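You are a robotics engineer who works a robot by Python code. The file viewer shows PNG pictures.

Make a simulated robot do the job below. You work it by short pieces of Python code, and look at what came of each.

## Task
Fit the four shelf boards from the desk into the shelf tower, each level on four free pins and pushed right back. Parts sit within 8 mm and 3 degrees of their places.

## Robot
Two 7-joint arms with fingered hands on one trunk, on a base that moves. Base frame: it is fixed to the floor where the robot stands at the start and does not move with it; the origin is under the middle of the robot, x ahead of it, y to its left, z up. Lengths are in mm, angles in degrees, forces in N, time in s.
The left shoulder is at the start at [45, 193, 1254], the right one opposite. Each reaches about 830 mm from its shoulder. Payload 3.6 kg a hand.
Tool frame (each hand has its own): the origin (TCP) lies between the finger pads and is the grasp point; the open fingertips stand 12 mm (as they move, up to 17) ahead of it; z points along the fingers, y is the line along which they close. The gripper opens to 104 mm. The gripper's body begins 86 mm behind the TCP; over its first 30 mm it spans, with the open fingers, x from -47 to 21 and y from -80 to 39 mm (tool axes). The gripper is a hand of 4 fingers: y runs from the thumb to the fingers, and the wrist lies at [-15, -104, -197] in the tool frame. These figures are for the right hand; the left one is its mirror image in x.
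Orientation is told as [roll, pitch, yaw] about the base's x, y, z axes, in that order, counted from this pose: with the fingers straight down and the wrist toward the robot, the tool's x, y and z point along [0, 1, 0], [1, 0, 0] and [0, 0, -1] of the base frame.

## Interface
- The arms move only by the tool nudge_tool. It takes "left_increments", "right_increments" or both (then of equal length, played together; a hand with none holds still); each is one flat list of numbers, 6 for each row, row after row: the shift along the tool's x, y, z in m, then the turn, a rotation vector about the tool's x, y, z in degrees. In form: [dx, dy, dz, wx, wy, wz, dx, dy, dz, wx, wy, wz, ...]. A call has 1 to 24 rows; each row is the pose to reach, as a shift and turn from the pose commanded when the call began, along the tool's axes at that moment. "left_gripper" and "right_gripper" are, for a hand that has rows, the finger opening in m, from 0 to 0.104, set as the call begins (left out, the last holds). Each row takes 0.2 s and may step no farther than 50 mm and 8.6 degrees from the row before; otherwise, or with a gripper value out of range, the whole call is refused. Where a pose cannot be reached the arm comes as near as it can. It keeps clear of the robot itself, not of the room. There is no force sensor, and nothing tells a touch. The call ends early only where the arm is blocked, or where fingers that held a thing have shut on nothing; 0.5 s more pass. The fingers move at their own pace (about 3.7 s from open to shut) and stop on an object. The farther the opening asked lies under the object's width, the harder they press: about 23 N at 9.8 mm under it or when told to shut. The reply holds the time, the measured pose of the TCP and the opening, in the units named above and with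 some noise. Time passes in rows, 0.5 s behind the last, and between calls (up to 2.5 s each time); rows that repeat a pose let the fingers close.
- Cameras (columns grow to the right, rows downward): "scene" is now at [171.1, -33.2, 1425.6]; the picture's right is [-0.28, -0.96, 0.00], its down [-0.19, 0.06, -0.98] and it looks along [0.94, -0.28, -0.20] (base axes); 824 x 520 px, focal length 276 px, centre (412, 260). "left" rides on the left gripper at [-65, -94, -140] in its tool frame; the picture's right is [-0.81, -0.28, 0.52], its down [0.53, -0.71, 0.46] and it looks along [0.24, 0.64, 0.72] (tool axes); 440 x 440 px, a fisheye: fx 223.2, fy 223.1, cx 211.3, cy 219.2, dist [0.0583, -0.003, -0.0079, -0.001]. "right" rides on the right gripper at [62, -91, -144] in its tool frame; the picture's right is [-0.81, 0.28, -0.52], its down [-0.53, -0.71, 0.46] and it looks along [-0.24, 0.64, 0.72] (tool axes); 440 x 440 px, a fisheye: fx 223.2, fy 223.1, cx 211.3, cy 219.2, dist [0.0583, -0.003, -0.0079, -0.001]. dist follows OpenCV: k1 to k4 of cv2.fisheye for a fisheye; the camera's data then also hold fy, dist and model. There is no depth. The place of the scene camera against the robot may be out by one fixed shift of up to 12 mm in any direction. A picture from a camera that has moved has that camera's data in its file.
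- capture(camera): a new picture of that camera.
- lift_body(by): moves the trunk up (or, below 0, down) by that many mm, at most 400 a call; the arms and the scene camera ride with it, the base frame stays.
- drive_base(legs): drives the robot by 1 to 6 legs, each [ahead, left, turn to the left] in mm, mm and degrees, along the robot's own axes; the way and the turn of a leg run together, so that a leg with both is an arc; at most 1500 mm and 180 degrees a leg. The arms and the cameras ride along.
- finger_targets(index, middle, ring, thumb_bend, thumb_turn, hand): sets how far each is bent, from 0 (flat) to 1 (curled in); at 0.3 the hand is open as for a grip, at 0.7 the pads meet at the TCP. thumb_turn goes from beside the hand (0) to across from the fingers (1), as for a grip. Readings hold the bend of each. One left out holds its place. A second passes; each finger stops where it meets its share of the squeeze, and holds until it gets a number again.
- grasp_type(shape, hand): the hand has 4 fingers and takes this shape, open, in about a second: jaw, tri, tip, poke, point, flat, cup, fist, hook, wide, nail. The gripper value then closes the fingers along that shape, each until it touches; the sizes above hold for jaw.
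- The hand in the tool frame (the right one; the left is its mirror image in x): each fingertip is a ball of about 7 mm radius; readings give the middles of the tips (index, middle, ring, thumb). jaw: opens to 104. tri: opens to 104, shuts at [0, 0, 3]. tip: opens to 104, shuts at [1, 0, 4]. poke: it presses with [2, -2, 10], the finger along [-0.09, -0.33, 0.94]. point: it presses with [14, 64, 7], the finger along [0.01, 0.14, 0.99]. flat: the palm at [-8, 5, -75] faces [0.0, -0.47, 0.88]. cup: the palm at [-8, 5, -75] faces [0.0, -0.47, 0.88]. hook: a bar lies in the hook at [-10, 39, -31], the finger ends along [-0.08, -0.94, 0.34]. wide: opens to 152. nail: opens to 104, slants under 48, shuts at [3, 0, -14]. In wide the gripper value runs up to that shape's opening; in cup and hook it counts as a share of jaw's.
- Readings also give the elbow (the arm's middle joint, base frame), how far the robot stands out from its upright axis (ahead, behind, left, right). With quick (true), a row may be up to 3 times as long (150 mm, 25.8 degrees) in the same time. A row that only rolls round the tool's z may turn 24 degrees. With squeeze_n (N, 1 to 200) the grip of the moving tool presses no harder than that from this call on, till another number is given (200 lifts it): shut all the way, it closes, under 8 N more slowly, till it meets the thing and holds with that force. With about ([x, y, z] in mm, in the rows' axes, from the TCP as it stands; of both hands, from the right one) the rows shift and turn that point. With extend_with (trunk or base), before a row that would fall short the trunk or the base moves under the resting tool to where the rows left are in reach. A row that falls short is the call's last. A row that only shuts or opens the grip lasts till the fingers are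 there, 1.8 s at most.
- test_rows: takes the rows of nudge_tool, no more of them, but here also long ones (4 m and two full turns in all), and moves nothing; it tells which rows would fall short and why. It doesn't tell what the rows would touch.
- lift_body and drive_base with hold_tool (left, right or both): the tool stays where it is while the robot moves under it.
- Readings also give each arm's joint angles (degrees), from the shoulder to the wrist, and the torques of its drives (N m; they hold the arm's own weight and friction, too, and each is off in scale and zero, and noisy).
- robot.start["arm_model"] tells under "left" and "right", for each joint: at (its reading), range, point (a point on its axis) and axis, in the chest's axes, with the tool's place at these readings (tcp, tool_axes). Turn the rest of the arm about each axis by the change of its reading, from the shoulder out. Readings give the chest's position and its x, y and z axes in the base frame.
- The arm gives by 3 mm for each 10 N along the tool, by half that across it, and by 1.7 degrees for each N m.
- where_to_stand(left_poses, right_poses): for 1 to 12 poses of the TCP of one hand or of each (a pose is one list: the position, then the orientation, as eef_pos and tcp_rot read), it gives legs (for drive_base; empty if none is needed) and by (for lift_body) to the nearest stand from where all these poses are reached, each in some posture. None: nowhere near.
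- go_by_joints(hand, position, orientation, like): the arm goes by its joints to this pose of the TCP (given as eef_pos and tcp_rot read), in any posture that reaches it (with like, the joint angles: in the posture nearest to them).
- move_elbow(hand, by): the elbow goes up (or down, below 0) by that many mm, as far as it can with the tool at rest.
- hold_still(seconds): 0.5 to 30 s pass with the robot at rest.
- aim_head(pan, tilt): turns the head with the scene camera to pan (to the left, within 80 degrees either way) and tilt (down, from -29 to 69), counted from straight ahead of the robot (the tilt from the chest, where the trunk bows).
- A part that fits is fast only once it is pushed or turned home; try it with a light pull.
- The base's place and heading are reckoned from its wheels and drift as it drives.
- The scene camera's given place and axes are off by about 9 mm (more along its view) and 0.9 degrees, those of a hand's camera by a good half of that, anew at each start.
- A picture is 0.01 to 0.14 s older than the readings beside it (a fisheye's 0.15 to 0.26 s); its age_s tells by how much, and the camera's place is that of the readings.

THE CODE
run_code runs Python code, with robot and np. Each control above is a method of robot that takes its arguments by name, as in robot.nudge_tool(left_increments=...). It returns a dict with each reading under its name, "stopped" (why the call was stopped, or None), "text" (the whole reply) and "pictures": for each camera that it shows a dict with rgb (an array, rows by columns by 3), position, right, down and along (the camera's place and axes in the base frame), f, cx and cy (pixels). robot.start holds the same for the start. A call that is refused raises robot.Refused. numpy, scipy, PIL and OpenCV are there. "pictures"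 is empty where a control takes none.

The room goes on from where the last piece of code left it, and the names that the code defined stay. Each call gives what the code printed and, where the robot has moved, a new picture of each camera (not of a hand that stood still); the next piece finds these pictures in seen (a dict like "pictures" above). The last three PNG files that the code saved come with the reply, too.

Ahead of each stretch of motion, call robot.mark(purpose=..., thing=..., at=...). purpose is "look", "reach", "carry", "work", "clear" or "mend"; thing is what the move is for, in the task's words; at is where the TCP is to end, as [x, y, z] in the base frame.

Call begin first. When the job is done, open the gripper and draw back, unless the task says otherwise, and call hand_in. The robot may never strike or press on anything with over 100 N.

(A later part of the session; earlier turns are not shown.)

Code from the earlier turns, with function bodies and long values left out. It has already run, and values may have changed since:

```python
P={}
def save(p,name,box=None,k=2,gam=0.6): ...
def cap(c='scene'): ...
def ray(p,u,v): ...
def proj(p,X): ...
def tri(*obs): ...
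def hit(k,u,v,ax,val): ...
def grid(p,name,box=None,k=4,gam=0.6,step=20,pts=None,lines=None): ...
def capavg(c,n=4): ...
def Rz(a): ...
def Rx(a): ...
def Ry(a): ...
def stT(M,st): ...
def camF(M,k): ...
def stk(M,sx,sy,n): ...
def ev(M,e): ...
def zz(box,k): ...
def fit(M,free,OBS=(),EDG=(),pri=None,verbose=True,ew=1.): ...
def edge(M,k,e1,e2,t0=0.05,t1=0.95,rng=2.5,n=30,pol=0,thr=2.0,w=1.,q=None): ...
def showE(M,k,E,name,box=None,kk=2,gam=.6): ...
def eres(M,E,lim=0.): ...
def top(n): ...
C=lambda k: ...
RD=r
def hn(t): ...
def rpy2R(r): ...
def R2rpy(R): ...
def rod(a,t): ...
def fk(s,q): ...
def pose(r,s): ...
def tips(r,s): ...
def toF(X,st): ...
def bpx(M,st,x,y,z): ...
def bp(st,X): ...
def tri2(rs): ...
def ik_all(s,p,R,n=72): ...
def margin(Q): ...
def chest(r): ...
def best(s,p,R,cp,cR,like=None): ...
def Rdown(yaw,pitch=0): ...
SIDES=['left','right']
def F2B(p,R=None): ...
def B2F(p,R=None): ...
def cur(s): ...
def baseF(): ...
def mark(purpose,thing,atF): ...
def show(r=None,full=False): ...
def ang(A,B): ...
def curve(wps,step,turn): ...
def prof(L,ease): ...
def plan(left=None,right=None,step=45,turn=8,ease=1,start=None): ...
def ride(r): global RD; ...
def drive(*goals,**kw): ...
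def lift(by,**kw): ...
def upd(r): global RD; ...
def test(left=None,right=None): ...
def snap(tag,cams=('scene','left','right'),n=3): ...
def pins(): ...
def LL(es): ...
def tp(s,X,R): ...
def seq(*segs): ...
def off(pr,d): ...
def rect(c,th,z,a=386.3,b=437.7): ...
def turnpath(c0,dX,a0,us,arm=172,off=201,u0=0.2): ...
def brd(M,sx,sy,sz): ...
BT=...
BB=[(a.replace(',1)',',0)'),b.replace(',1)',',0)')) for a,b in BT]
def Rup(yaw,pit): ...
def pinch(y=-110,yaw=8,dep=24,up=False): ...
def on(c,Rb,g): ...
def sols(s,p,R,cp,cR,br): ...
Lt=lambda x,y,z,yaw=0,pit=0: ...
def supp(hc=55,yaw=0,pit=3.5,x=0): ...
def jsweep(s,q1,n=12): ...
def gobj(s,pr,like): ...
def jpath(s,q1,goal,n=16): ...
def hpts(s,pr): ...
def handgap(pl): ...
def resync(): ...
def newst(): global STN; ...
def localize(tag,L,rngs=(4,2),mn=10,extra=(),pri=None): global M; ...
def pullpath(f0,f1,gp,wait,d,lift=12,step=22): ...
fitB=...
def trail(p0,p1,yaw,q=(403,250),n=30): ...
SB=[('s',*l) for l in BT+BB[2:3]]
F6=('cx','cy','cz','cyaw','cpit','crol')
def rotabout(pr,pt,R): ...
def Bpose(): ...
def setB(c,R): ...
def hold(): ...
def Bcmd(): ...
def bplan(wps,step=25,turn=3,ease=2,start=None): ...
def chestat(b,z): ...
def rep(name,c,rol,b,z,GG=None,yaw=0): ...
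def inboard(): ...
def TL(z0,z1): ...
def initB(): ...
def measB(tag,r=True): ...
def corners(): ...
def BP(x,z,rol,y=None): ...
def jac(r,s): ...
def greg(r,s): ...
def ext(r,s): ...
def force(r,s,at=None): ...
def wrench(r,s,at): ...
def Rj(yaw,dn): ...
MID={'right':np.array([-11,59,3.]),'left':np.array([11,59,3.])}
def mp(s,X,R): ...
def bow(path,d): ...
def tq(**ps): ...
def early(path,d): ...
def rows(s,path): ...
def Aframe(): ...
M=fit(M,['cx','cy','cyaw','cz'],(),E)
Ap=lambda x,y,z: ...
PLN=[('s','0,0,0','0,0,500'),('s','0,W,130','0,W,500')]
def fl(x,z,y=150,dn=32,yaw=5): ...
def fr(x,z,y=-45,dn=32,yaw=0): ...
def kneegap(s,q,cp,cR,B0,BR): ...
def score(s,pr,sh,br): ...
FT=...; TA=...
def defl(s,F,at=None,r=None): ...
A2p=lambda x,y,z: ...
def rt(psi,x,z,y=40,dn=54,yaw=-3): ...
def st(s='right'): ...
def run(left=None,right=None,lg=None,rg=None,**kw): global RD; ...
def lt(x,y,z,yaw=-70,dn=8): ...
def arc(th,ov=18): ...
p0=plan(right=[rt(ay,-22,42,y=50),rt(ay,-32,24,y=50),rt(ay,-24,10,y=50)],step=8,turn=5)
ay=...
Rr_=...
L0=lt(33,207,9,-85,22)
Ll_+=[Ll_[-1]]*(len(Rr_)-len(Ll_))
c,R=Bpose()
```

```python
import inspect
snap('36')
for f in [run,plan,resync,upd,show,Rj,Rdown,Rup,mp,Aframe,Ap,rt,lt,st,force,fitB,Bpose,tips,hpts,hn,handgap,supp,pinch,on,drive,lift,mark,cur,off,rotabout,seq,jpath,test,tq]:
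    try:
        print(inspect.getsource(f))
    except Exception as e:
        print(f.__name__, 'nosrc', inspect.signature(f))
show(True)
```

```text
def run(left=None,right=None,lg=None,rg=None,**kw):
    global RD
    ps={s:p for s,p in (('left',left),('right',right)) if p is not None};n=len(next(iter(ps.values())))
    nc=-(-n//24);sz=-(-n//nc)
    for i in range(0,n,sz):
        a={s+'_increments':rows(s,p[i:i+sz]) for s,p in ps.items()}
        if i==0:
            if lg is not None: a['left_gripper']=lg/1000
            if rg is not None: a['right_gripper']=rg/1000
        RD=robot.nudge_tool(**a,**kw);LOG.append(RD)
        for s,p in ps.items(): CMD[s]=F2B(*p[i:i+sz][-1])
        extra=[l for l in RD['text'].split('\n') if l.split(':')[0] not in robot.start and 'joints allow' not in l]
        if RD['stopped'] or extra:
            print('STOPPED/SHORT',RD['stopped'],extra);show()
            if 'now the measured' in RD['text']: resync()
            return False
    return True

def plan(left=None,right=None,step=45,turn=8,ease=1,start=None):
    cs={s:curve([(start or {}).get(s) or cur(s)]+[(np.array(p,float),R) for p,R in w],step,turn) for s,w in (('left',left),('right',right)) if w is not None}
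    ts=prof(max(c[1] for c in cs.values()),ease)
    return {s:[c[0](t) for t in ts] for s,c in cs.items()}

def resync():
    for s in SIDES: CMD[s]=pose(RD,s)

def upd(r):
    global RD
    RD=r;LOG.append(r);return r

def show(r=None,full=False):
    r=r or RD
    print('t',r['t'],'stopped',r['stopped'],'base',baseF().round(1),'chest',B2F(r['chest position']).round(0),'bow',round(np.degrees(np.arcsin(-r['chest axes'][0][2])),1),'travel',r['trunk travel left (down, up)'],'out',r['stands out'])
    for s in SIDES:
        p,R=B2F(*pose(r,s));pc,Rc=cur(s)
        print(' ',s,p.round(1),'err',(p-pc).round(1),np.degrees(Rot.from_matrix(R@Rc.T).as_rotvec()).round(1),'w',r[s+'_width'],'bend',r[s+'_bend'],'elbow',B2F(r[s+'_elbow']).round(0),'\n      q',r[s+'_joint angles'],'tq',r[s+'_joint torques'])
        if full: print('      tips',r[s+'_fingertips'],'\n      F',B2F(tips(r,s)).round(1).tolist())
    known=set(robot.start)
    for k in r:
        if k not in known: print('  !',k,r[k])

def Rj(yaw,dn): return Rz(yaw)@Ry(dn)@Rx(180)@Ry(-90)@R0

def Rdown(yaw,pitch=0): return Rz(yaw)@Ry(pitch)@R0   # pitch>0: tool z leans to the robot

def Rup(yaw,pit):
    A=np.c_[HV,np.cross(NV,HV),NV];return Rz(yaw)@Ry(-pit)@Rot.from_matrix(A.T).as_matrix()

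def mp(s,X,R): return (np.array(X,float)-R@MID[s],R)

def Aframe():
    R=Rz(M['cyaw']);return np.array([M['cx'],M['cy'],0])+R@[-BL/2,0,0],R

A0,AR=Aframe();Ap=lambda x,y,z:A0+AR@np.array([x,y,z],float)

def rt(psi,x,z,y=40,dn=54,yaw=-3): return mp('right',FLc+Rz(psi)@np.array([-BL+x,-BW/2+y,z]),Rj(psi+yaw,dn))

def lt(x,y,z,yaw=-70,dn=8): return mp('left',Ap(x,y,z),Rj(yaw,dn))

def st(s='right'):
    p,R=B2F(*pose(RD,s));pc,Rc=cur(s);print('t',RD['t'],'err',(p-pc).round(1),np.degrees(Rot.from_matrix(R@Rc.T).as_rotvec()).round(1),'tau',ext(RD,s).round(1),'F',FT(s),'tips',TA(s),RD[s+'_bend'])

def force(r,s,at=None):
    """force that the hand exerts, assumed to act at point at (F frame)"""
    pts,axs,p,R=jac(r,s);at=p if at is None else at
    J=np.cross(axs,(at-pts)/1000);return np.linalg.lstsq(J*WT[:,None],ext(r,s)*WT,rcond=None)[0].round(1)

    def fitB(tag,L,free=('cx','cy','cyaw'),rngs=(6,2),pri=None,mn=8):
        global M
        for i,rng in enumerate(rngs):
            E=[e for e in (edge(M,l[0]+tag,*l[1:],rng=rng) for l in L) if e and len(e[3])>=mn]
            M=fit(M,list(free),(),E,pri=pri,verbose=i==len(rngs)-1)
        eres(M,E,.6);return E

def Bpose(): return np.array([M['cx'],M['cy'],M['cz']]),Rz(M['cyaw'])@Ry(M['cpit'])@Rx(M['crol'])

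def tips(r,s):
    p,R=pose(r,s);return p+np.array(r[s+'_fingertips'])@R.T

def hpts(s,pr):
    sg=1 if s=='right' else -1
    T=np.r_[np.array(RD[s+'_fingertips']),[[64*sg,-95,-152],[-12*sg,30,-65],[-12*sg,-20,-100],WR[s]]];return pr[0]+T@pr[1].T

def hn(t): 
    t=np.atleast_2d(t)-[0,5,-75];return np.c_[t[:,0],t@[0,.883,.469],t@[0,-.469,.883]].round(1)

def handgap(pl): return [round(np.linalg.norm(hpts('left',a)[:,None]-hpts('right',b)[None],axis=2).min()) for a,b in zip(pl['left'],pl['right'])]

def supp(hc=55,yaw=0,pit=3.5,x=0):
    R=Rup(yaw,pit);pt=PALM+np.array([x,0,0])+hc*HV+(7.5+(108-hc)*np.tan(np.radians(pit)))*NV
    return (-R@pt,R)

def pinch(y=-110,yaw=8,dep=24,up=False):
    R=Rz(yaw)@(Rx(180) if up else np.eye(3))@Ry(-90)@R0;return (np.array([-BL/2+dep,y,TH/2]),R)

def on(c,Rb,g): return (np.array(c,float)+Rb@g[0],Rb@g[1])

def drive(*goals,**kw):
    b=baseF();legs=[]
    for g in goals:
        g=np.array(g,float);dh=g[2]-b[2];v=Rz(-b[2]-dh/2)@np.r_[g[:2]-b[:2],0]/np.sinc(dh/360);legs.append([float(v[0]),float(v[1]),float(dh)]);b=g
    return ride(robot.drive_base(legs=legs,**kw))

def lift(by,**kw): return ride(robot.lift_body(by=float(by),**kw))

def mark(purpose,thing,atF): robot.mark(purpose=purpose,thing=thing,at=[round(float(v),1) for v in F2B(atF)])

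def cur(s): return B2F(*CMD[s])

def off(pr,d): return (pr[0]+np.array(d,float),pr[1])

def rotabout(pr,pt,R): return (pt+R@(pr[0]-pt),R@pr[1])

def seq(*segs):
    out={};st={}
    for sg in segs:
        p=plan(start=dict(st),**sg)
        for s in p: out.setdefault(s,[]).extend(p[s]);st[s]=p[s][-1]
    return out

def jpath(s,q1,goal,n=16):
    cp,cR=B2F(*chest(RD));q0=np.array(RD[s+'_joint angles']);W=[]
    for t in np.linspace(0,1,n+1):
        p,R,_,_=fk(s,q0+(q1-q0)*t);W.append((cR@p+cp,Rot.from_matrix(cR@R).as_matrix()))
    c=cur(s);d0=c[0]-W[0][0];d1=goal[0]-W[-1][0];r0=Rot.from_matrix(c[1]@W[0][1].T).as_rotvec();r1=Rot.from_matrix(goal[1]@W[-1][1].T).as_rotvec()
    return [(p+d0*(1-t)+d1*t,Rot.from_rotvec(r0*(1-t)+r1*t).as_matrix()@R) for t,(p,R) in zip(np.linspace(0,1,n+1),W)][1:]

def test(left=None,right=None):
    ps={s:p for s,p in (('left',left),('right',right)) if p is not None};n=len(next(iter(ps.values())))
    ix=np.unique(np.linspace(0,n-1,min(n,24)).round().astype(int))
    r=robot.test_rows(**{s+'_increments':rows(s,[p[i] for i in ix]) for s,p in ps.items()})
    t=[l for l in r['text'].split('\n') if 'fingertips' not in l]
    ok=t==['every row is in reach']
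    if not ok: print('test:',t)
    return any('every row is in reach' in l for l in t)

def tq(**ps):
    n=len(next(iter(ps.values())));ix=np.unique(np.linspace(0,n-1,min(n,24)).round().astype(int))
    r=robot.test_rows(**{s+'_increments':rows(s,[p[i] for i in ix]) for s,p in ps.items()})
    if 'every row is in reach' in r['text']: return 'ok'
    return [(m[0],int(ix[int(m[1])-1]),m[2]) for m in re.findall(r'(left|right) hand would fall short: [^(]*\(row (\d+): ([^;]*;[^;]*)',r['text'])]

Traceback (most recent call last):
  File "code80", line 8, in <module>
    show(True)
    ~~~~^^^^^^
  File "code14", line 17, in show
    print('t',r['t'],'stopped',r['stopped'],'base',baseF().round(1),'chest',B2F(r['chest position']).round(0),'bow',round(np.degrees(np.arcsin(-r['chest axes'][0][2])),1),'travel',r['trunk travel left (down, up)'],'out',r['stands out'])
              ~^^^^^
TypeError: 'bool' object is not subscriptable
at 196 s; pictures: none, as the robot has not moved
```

```python
show(full=True)
from PIL import Image
for k in 'slr':
    im=Image.fromarray(P[k+'36']['rgb']);im=im.resize((im.width*2,im.height*2),Image.BICUBIC);im.save(k+'36.png')
print(RD.keys())
print(robot.start['arm_model'])
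```

```text
t 195.2 stopped stopped in row 11 (right hand): the arm was blocked; the commanded pose is now the measured one base [-834.4  128.4   -0.2] chest [-686.  130.  788.] bow 47.6 travel [0.0, 536.0] out [564.0, 289.0, 327.0, 278.0]
  left [-382.1  201.5   65.9] err [0. 0. 0.] [0. 0. 0.] w 158.4 bend [0.28, 0.29, 0.28, 0.0, 0.06] elbow [-544.  368.  492.] 
      q [70.7, 13.0, -74.6, 23.9, 118.5, -32.2, 61.8] tq [12.59, -0.13, 2.52, 4.26, 1.01, -0.45, -0.18]
      tips [[-4.9, 61.0, 2.5], [10.5, 62.0, 4.1], [28.3, 62.6, -1.2], [-106.7, -45.5, -89.9]] 
      F [[-379.4, 222.4, 8.4], [-394.7, 219.9, 7.0], [-412.9, 223.4, 8.5], [-281.6, 277.3, 141.3]]
  right [-389.1   68.8   78.8] err [0. 0. 0.] [0. 0. 0.] w 55.1 bend [0.48, 0.57, 0.48, 0.35, 0.98] elbow [-516.  -80.  503.] 
      q [76.9, 8.6, -86.9, 49.8, 47.9, -54.7, -119.7] tq [8.5, -1.29, 2.74, 3.16, 0.18, -0.08, 0.01]
      tips [[5.0, 29.8, 6.8], [-11.0, 25.3, 2.2], [-26.5, 34.5, 2.1], [-0.2, -56.8, 2.0]] 
      F [[-412.2, 66.2, 58.3], [-408.7, 82.0, 64.3], [-414.9, 98.2, 59.7], [-338.9, 63.6, 104.9]]
  ! left joints allow a turn about the tool's z of [20.0, 0.0]
  ! right joints allow a turn about the tool's z of [130.0, -50.0]
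  ! stopped in row 11 (right hand) the arm was blocked; the commanded pose is now the measured one
dict_keys(['stopped', 'text', 't', 'left_eef_pos', 'left_tcp_rot', 'left_width', 'left_shape', 'left_bend', 'left_fingertips', 'left_joint angles', 'left_joint torques', 'left_elbow', 'right_eef_pos', 'right_tcp_rot', 'right_width', 'right_shape', 'right_bend', 'right_fingertips', 'right_joint angles', 'right_joint torques', 'right_elbow', "left joints allow a turn about the tool's z of", "right joints allow a turn about the tool's z of", 'trunk travel left (down, up)', 'robot x, y, heading', 'stands out', 'chest position', 'chest axes', 'head pan, tilt', 'stopped in row 11 (right hand)', 'pictures'])
{'left': {'at': [50.18, 6.88, -47.77, 122.86, 0.26, -113.82, 48.25], 'range': [[-66.0, 170.0], [-23.0, 147.0], [-147.0, 147.0], [2.0, 144.0], [-164.0, 164.0], [-115.0, 115.0], [-172.0, 172.0]], 'point': [[20.0, 124.6, 0.0], [20.0, 192.6, 0.0], [91.4, 203.8, -59.5], [272.4, 208.6, -185.0], [299.5, 137.0, -125.9], [300.5, 3.3, 17.2], [346.1, 3.3, -13.5]], 'axis': [[0.0, -1.0, 0.0], [0.6404, 0.0, 0.768], [-0.7625, -0.1199, 0.6358], [-0.4124, -0.6672, -0.6203], [-0.0051, 0.6826, -0.7308], [-0.4165, -0.6659, -0.619], [-0.8296, 0.0, 0.5583]], 'slides': [False, False, False, False, False, False, False], 'tcp': [463.6, -11.7, -135.1], 'tool_axes': [[0.0, 1.0, 0.0001], [0.9452, 0.0, 0.3266], [0.3266, 0.0001, -0.9452]]}, 'right': {'at': [-5.85, 44.27, 39.77, 129.86, 55.67, -81.79, 5.56], 'range': [[-66.0, 170.0], [-23.0, 147.0], [-147.0, 147.0], [2.0, 144.0], [-164.0, 164.0], [-115.0, 115.0], [-172.0, 172.0]], 'point': [[20.0, -124.6, 0.0], [20.0, -192.6, 0.0], [13.2, -258.0, -66.7], [20.8, -423.8, -211.6], [96.0, -439.1, -152.7], [226.9, -420.3, -8.3], [272.5, -420.3, -39.0]], 'axis':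 [[0.0, -1.0, 0.0], [-0.9948, 0.0, 0.1019], [-0.073, -0.698, -0.7123], [-0.5817, -0.5504, 0.5989], [0.6686, 0.0958, 0.7374], [0.0545, -0.9953, 0.0799], [0.8294, 0.0006, -0.5586]], 'slides': [False, False, False, False, False, False, False], 'tcp': [390.0, -405.2, -160.7], 'tool_axes': [[-0.0003, 1.0, 0.0005], [0.9453, 0.0002, 0.3262], [0.3262, 0.0006, -0.9453]]}}
at 196 s; pictures: s36.png, l36.png, r36.png
```

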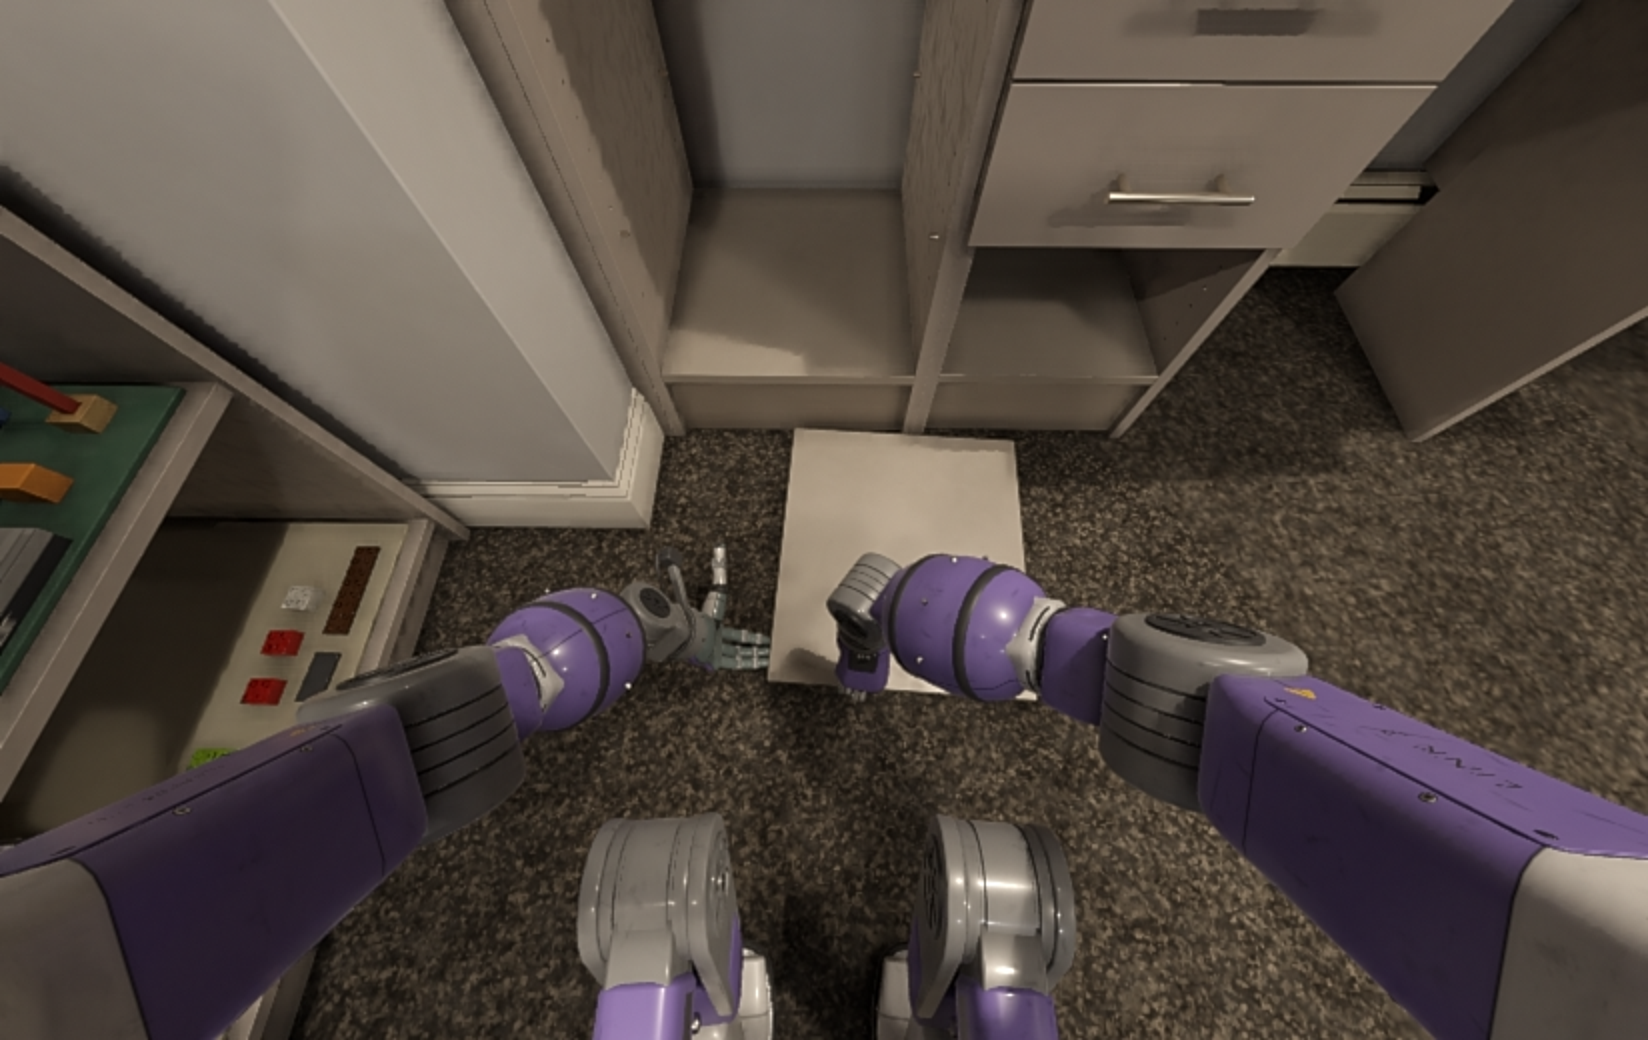

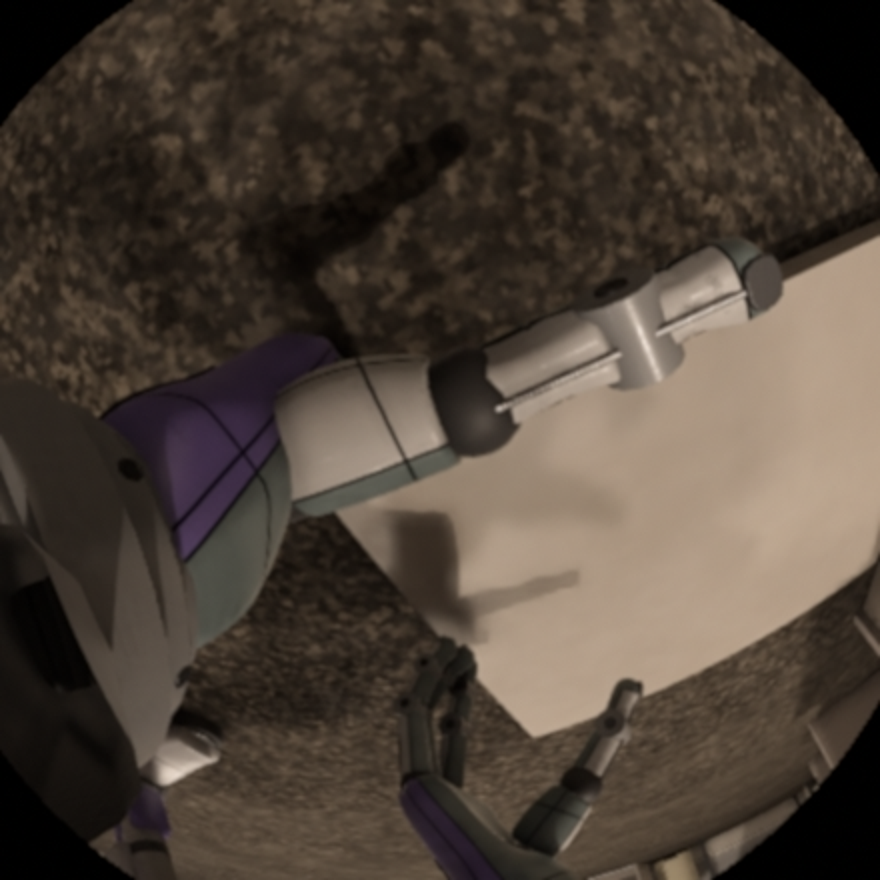

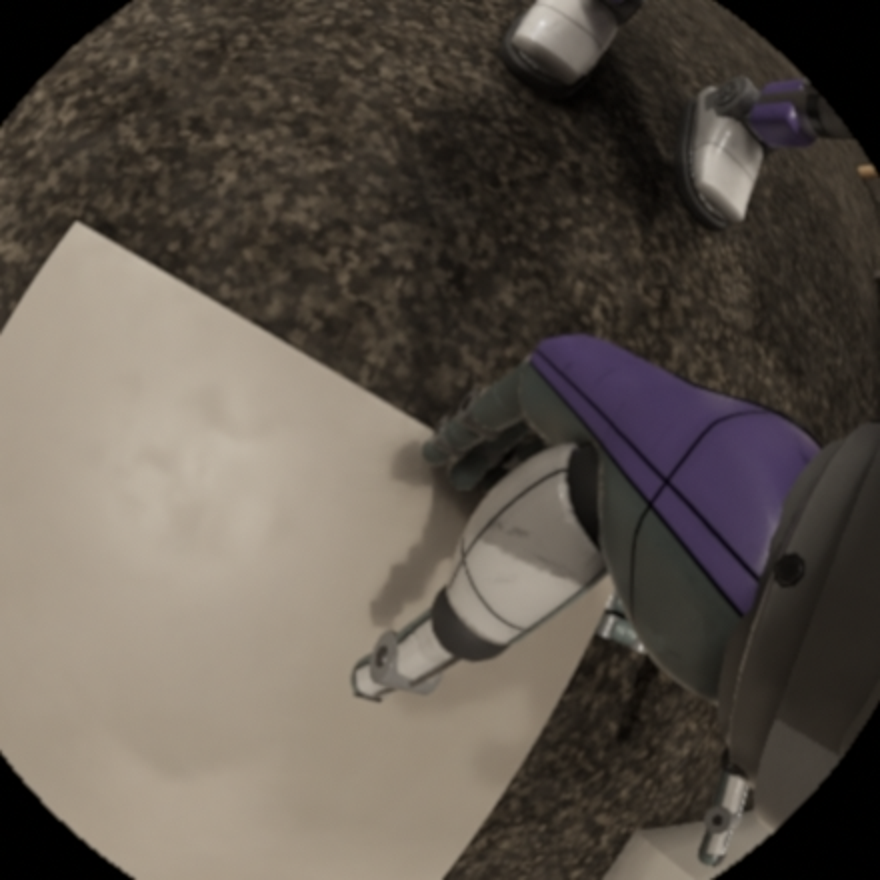

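```python
print({k:round(M[k],2) for k in F6})
cB,RB=Bpose();c0=np.array([cB[0],cB[1],0]);by=M['cyaw']
Bp=lambda x,y,z:c0+Rz(by)@np.array([x,y,z],float)
print(MID, cur('right')[0], np.degrees(np.arcsin(-cur('right')[1][2,2])), np.degrees(np.arcsin(-cur('left')[1][2,2])))
for yaw in (45,60,75,86):
    for dn in (35,50,65):
        g=mp('right',Bp(-180,-212,11),Rj(by+yaw,dn))
        pl=plan(right=[off(g,[0,0,45]),g,off(g,[0,10,0])])
        print(yaw,dn,len(pl['right']),tq(**pl))
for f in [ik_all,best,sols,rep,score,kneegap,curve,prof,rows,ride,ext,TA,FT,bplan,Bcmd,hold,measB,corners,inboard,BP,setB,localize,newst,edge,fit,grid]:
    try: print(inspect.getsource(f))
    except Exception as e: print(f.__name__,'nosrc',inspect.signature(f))
```

```text
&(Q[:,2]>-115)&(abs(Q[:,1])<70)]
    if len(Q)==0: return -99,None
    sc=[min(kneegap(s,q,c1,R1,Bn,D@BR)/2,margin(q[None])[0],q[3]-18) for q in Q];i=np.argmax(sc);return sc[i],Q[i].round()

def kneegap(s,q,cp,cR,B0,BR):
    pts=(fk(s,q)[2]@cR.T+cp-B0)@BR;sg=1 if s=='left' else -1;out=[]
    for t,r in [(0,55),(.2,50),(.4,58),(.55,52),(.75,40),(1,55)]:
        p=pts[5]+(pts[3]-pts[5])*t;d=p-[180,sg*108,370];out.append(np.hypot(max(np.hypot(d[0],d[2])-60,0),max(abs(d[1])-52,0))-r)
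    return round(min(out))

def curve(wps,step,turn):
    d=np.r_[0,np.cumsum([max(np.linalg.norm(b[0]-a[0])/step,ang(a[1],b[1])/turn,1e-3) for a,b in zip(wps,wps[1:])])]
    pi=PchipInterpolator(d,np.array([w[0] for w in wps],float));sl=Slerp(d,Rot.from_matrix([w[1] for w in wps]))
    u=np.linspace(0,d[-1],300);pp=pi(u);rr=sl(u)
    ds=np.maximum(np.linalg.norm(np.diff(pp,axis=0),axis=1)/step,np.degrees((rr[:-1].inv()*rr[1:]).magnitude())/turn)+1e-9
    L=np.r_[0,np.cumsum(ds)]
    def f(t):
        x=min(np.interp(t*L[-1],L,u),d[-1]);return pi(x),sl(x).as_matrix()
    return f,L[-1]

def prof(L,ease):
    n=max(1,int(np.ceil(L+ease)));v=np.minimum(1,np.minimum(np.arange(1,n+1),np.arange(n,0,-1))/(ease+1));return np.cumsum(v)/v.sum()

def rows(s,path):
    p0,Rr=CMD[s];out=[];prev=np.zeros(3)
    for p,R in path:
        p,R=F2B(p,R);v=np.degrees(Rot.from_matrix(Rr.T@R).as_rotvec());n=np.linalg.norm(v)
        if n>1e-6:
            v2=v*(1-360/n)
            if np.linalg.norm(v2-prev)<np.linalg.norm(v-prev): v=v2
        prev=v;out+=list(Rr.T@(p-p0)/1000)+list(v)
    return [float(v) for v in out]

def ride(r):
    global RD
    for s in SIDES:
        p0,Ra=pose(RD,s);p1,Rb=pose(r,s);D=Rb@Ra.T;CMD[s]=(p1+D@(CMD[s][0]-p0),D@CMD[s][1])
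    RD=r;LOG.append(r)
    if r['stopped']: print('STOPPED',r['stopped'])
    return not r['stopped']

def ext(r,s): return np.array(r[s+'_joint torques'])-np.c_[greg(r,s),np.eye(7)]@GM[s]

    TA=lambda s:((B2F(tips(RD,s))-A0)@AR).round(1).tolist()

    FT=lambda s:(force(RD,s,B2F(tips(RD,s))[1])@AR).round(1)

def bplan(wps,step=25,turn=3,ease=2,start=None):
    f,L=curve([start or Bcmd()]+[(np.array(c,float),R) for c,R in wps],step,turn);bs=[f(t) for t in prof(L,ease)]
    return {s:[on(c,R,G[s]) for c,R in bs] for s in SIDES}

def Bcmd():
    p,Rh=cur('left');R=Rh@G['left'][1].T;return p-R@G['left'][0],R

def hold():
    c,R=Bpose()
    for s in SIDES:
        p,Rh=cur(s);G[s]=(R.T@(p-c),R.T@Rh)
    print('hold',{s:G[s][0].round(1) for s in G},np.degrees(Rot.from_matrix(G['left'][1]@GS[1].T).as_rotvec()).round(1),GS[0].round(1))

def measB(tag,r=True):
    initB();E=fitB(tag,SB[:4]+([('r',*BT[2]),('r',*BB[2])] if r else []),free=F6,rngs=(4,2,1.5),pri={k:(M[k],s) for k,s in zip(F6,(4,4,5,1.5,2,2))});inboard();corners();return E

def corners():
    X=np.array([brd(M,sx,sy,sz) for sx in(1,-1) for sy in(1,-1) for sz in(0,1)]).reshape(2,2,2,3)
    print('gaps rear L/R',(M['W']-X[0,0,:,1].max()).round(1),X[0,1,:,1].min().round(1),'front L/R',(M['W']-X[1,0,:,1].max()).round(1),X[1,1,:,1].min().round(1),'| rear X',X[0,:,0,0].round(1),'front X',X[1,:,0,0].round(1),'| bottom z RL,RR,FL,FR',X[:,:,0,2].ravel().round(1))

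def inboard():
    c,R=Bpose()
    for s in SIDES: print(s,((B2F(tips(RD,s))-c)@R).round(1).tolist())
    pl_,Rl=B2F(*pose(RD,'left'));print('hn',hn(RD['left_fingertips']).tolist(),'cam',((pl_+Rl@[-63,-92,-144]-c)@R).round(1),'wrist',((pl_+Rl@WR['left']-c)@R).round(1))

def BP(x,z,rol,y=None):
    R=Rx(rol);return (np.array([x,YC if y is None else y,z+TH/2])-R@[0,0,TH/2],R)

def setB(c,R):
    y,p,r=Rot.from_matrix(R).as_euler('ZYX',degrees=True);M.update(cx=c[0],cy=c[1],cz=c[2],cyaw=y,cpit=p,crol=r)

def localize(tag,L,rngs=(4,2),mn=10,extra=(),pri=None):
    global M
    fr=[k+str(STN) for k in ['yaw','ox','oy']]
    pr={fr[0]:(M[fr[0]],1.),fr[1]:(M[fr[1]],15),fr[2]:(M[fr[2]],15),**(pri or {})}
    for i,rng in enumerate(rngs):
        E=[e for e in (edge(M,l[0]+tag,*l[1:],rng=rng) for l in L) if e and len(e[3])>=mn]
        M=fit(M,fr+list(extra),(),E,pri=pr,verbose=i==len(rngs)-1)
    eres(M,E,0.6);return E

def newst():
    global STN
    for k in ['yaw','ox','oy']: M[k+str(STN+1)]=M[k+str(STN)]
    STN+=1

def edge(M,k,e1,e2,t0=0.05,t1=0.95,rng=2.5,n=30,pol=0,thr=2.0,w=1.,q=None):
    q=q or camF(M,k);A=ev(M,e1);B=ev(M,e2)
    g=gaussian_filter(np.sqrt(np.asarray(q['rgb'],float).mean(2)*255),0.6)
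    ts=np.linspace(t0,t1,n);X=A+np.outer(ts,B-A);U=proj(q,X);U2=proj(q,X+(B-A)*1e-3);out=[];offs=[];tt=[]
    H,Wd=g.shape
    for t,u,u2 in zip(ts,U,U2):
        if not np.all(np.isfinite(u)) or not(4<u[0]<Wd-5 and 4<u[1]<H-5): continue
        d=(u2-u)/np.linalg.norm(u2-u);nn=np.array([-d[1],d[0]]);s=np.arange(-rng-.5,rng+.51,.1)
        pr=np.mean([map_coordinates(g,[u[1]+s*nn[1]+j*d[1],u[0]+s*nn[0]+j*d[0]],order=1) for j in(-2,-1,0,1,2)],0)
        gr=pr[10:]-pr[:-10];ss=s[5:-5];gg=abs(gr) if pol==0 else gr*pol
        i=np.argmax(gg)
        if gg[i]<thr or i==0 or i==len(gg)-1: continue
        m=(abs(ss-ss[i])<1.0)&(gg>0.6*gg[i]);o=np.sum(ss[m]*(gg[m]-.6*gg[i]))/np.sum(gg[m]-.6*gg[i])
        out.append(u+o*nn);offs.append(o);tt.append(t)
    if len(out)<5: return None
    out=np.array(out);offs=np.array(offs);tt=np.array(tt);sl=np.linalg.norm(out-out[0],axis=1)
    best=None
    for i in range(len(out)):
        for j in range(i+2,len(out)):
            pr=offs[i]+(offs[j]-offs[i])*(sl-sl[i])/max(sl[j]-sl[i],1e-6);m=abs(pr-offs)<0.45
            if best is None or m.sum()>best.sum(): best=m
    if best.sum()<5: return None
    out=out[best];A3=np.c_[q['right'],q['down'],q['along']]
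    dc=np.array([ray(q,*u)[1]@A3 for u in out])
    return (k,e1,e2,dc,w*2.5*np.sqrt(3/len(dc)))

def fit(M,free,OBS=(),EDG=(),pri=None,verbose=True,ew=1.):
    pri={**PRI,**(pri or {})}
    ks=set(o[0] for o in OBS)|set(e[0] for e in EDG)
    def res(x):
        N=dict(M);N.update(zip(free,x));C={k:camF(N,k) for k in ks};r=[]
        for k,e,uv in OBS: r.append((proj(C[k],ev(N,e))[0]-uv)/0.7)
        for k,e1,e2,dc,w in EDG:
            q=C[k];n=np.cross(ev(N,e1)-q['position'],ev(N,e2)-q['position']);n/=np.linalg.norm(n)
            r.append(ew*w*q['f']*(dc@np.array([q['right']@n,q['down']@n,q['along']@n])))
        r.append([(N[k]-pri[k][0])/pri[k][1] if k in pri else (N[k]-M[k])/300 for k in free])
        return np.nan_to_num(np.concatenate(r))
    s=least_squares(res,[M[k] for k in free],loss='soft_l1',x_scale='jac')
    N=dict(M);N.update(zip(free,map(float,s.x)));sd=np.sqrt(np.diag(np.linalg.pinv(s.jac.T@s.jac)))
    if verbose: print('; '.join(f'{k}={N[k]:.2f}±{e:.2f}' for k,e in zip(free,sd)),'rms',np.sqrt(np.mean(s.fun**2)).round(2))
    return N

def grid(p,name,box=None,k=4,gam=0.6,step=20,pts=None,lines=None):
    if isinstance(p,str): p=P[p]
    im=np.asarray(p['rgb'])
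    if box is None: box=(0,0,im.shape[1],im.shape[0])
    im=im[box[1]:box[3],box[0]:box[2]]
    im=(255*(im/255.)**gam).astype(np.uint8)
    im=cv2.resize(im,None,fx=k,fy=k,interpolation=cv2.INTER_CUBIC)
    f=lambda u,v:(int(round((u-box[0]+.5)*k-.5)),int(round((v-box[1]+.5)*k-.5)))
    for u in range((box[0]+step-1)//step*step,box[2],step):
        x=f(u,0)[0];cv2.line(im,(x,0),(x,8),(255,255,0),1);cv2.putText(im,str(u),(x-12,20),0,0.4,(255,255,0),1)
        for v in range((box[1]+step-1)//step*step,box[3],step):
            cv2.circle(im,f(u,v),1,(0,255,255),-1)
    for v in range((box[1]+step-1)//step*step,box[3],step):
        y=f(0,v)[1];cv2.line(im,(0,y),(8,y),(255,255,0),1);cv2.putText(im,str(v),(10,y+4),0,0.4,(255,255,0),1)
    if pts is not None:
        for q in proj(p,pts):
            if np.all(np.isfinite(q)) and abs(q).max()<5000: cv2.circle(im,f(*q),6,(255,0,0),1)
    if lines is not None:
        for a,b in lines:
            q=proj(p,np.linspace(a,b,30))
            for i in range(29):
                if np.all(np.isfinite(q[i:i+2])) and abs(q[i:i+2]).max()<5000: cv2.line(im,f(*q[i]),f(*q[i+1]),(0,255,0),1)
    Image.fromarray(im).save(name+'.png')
at 196 s; pictures: scene, right
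```

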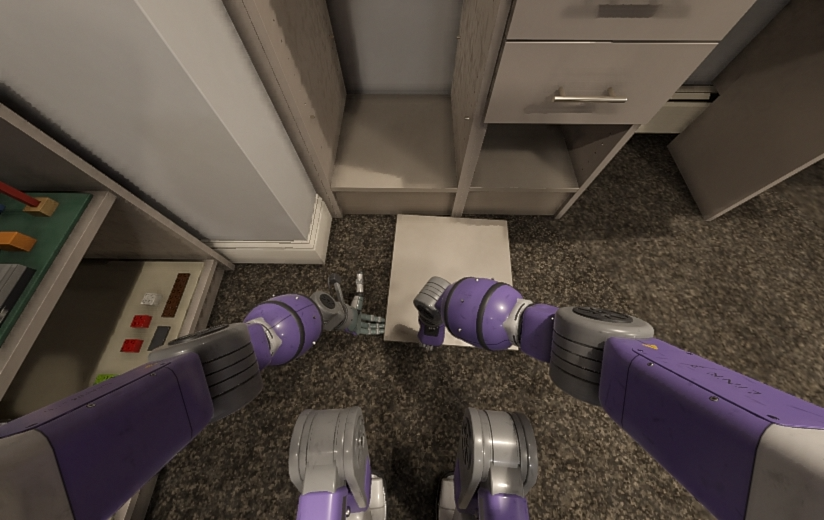

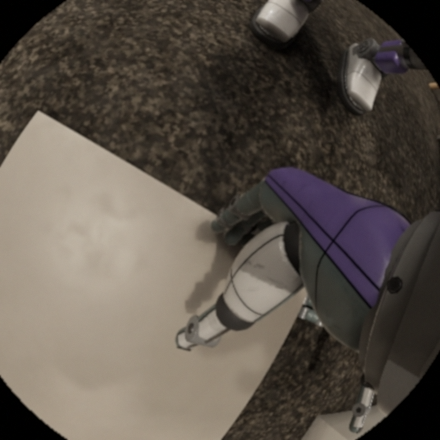

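```python
print({k:round(M[k],2) for k in F6})
print(MID, cur('right')[0], np.degrees(np.arcsin(-cur('right')[1][2,2])), np.degrees(np.arcsin(-cur('left')[1][2,2])))
for yaw in (30,45,60,75,86):
    for dn in (35,50,65):
        g=mp('right',Bp(-180,-212,11),Rj(by+yaw,dn))
        pl=plan(right=[off(g,[0,0,45]),g,off(g,[0,10,0])])
        print(yaw,dn,len(pl['right']),tq(**pl))
```

```text
{'cx': -226.76, 'cy': 11.84, 'cz': 5.84, 'cyaw': -4.25, 'cpit': 0.07, 'crol': 1.87}
{'right': array([-11.,  59.,   3.]), 'left': array([11., 59.,  3.])} [-389.096   68.834   78.8  ] 60.58745797930494 22.0977321999708
30 35 9 ok
30 50 9 ok
30 65 9 [('right', 7, 'joint 7 at its end (1 is at the shoulder); short by 27.0 mm and 1.0 degrees')]
45 35 10 ok
45 50 10 ok
45 65 9 [('right', 7, 'joint 7 at its end (1 is at the shoulder); short by 29.0 mm and 2.0 degrees')]
60 35 11 ok
60 50 11 [('right', 10, 'joint 3, 7 at its end (1 is at the shoulder); short by 8.0 mm and 0.0 degrees')]
60 65 11 [('right', 9, 'joint 3, 7 at its end (1 is at the shoulder); short by 34.0 mm and 1.0 degrees')]
75 35 13 ok
75 50 12 [('right', 10, 'joint 3, 7 at its end (1 is at the shoulder); short by 12.0 mm and 1.0 degrees')]
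75 65 12 [('right', 10, 'joint 3, 7 at its end (1 is at the shoulder); short by 32.0 mm and 2.0 degrees')]
86 35 14 ok
86 50 14 [('right', 12, 'joint 3, 7 at its end (1 is at the shoulder); short by 34.0 mm and 2.0 degrees')]
86 65 14 [('right', 12, 'joint 3, 7 at its end (1 is at the shoulder); short by 34.0 mm and 2.0 degrees')]
at 196 s; pictures: scene
```

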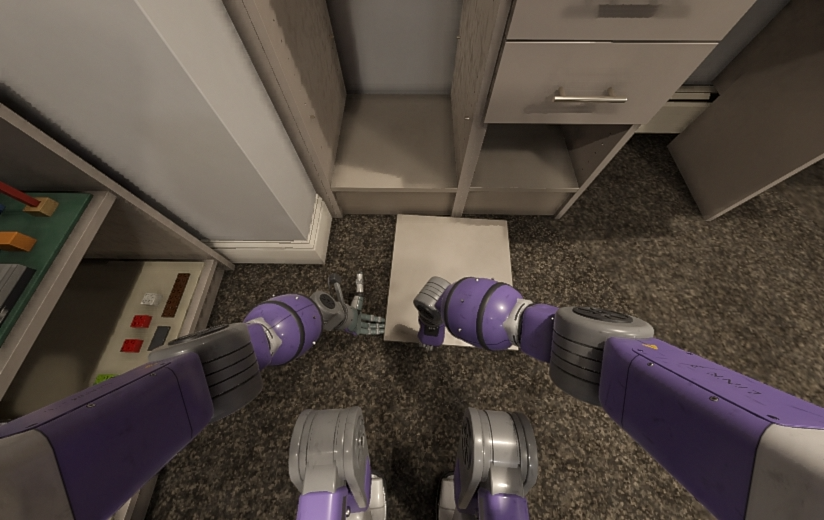

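```python
g=mp('right',Bp(-175,-211,10.5),Rj(by+70,35))
pl=plan(right=[mp('right',Bp(-178,-205,55),Rj(by+62,38)),mp('right',Bp(-175,-222,28),Rj(by+70,35)),g])
print(len(pl['right']),tq(**pl))
mark('mend','shelf board',g[0])
ok=run(**pl,rg=104);show(full=True)
print([((B2F(tips(RD,s))-c0)@Rz(by)).round(1).tolist() for s in SIDES])
```

```text
12 ok
t 198.6 stopped None base [-835.3  128.5   -0.2] chest [-687.  129.  789.] bow 47.5 travel [0.0, 536.0] out [567.0, 290.0, 328.0, 440.0]
  left [-379.7  203.3   65.7] err [ 2.4  1.8 -0.2] [ 0.5 -0.2 -0.1] w 157.5 bend [0.31, 0.3, 0.3, 0.0, 0.06] elbow [-542.  365.  490.] 
      q [71.1, 13.3, -75.3, 24.6, 118.0, -31.8, 63.1] tq [7.94, -2.63, 1.03, 4.8, 0.64, -1.2, -0.07]
      tips [[-6.2, 58.2, 3.2], [11.5, 58.4, 6.7], [26.9, 58.9, 0.4], [-106.7, -45.5, -89.9]] 
      F [[-375.4, 223.2, 10.7], [-392.7, 218.5, 9.2], [-408.6, 223.1, 11.2], [-279.3, 278.2, 142.1]]
  right [-397.  -163.2   60.6] err [-3.  -1.7  0. ] [ 0.  -0.9 -0.2] w 103.7 bend [0.3, 0.3, 0.3, 0.3, 0.97] elbow [-528. -207.  538.] 
      q [83.6, 30.5, -137.7, 35.2, 34.2, 21.2, -148.8] tq [8.41, 5.35, 0.78, -1.44, 0.04, 0.16, 0.01]
      tips [[6.4, 57.5, 3.2], [-10.7, 59.5, 3.6], [-28.4, 60.4, 1.0], [0.1, -60.2, 2.5]] 
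      F [[-403.0, -193.5, 11.5], [-418.9, -187.1, 9.4], [-436.1, -182.2, 9.9], [-382.6, -130.0, 108.7]]
  ! right joints allow a turn about the tool's z of [10.0, -10.0]
[[[-163.9, 199.8, 10.7], [-180.8, 193.8, 9.2], [-197.0, 197.2, 11.2], [-72.1, 261.7, 142.1]], [[-160.5, -217.8, 11.5], [-176.8, -212.7, 9.4], [-194.4, -209.0, 9.9], [-144.9, -153.0, 108.7]]]
at 199 s; pictures: scene, right
```

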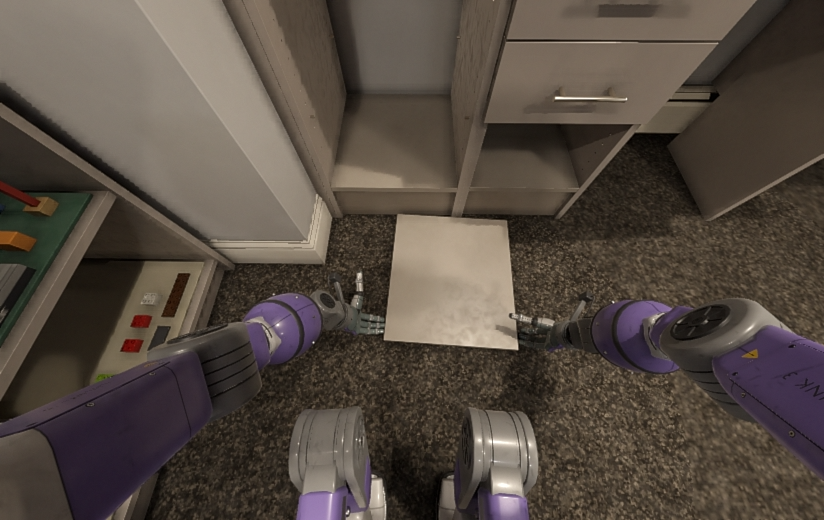

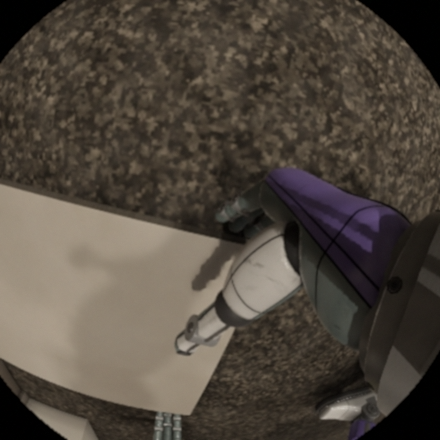

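```python
snap('37')
print(SB,BT,BB)
Lb=SB[:4]+[('r',*b) for b in BT]+[('l',*b) for b in BT]
E=fitB('37',Lb,free=F6,rngs=(3,2,1.5),pri={k:(M[k],s) for k,s in zip(F6,(4,4,3,1.5,1,1))})
grid(C('r37'),'a',(100,160,300,440),k=4,pts=np.r_[B2F(tips(RD,'right')),B2F(tips(RD,'left'))])
grid(C('s37'),'b',(340,290,560,370),k=6,pts=np.r_[B2F(tips(RD,'right')),B2F(tips(RD,'left'))])
inboard()
```

```text
[('s', 'brd(M,1,1,1)', 'brd(M,1,-1,1)'), ('s', 'brd(M,1,1,1)', 'brd(M,-1,1,1)'), ('s', 'brd(M,-1,1,1)', 'brd(M,-1,-1,1)'), ('s', 'brd(M,1,-1,1)', 'brd(M,-1,-1,1)'), ('s', 'brd(M,-1,1,0)', 'brd(M,-1,-1,0)')] [('brd(M,1,1,1)', 'brd(M,1,-1,1)'), ('brd(M,1,1,1)', 'brd(M,-1,1,1)'), ('brd(M,-1,1,1)', 'brd(M,-1,-1,1)'), ('brd(M,1,-1,1)', 'brd(M,-1,-1,1)')] [('brd(M,1,1,0)', 'brd(M,1,-1,0)'), ('brd(M,1,1,0)', 'brd(M,-1,1,0)'), ('brd(M,-1,1,0)', 'brd(M,-1,-1,0)'), ('brd(M,1,-1,0)', 'brd(M,-1,-1,0)')]
cx=-228.69±0.34; cy=11.20±0.24; cz=-2.36±0.31; cyaw=-3.66±0.11; cpit=0.11±0.16; crol=-0.13±0.10 rms 0.31
left [[-159.9, 202.2, 13.3], [-177.0, 196.4, 11.7], [-193.1, 199.9, 13.7], [-67.8, 262.9, 145.0]]
right [[-160.9, -215.4, 13.1], [-177.1, -210.1, 10.9], [-194.6, -206.3, 11.4], [-144.8, -151.0, 110.5]]
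hn [[-6.2, 83.7, 44.1], [11.5, 85.5, 47.1], [26.9, 83.0, 41.3], [-106.7, -51.6, 10.5]] cam [-115.9  287.7  208.7] wrist [-199.9  319.7  240.7]
at 199 s; pictures: a.png, b.png
```

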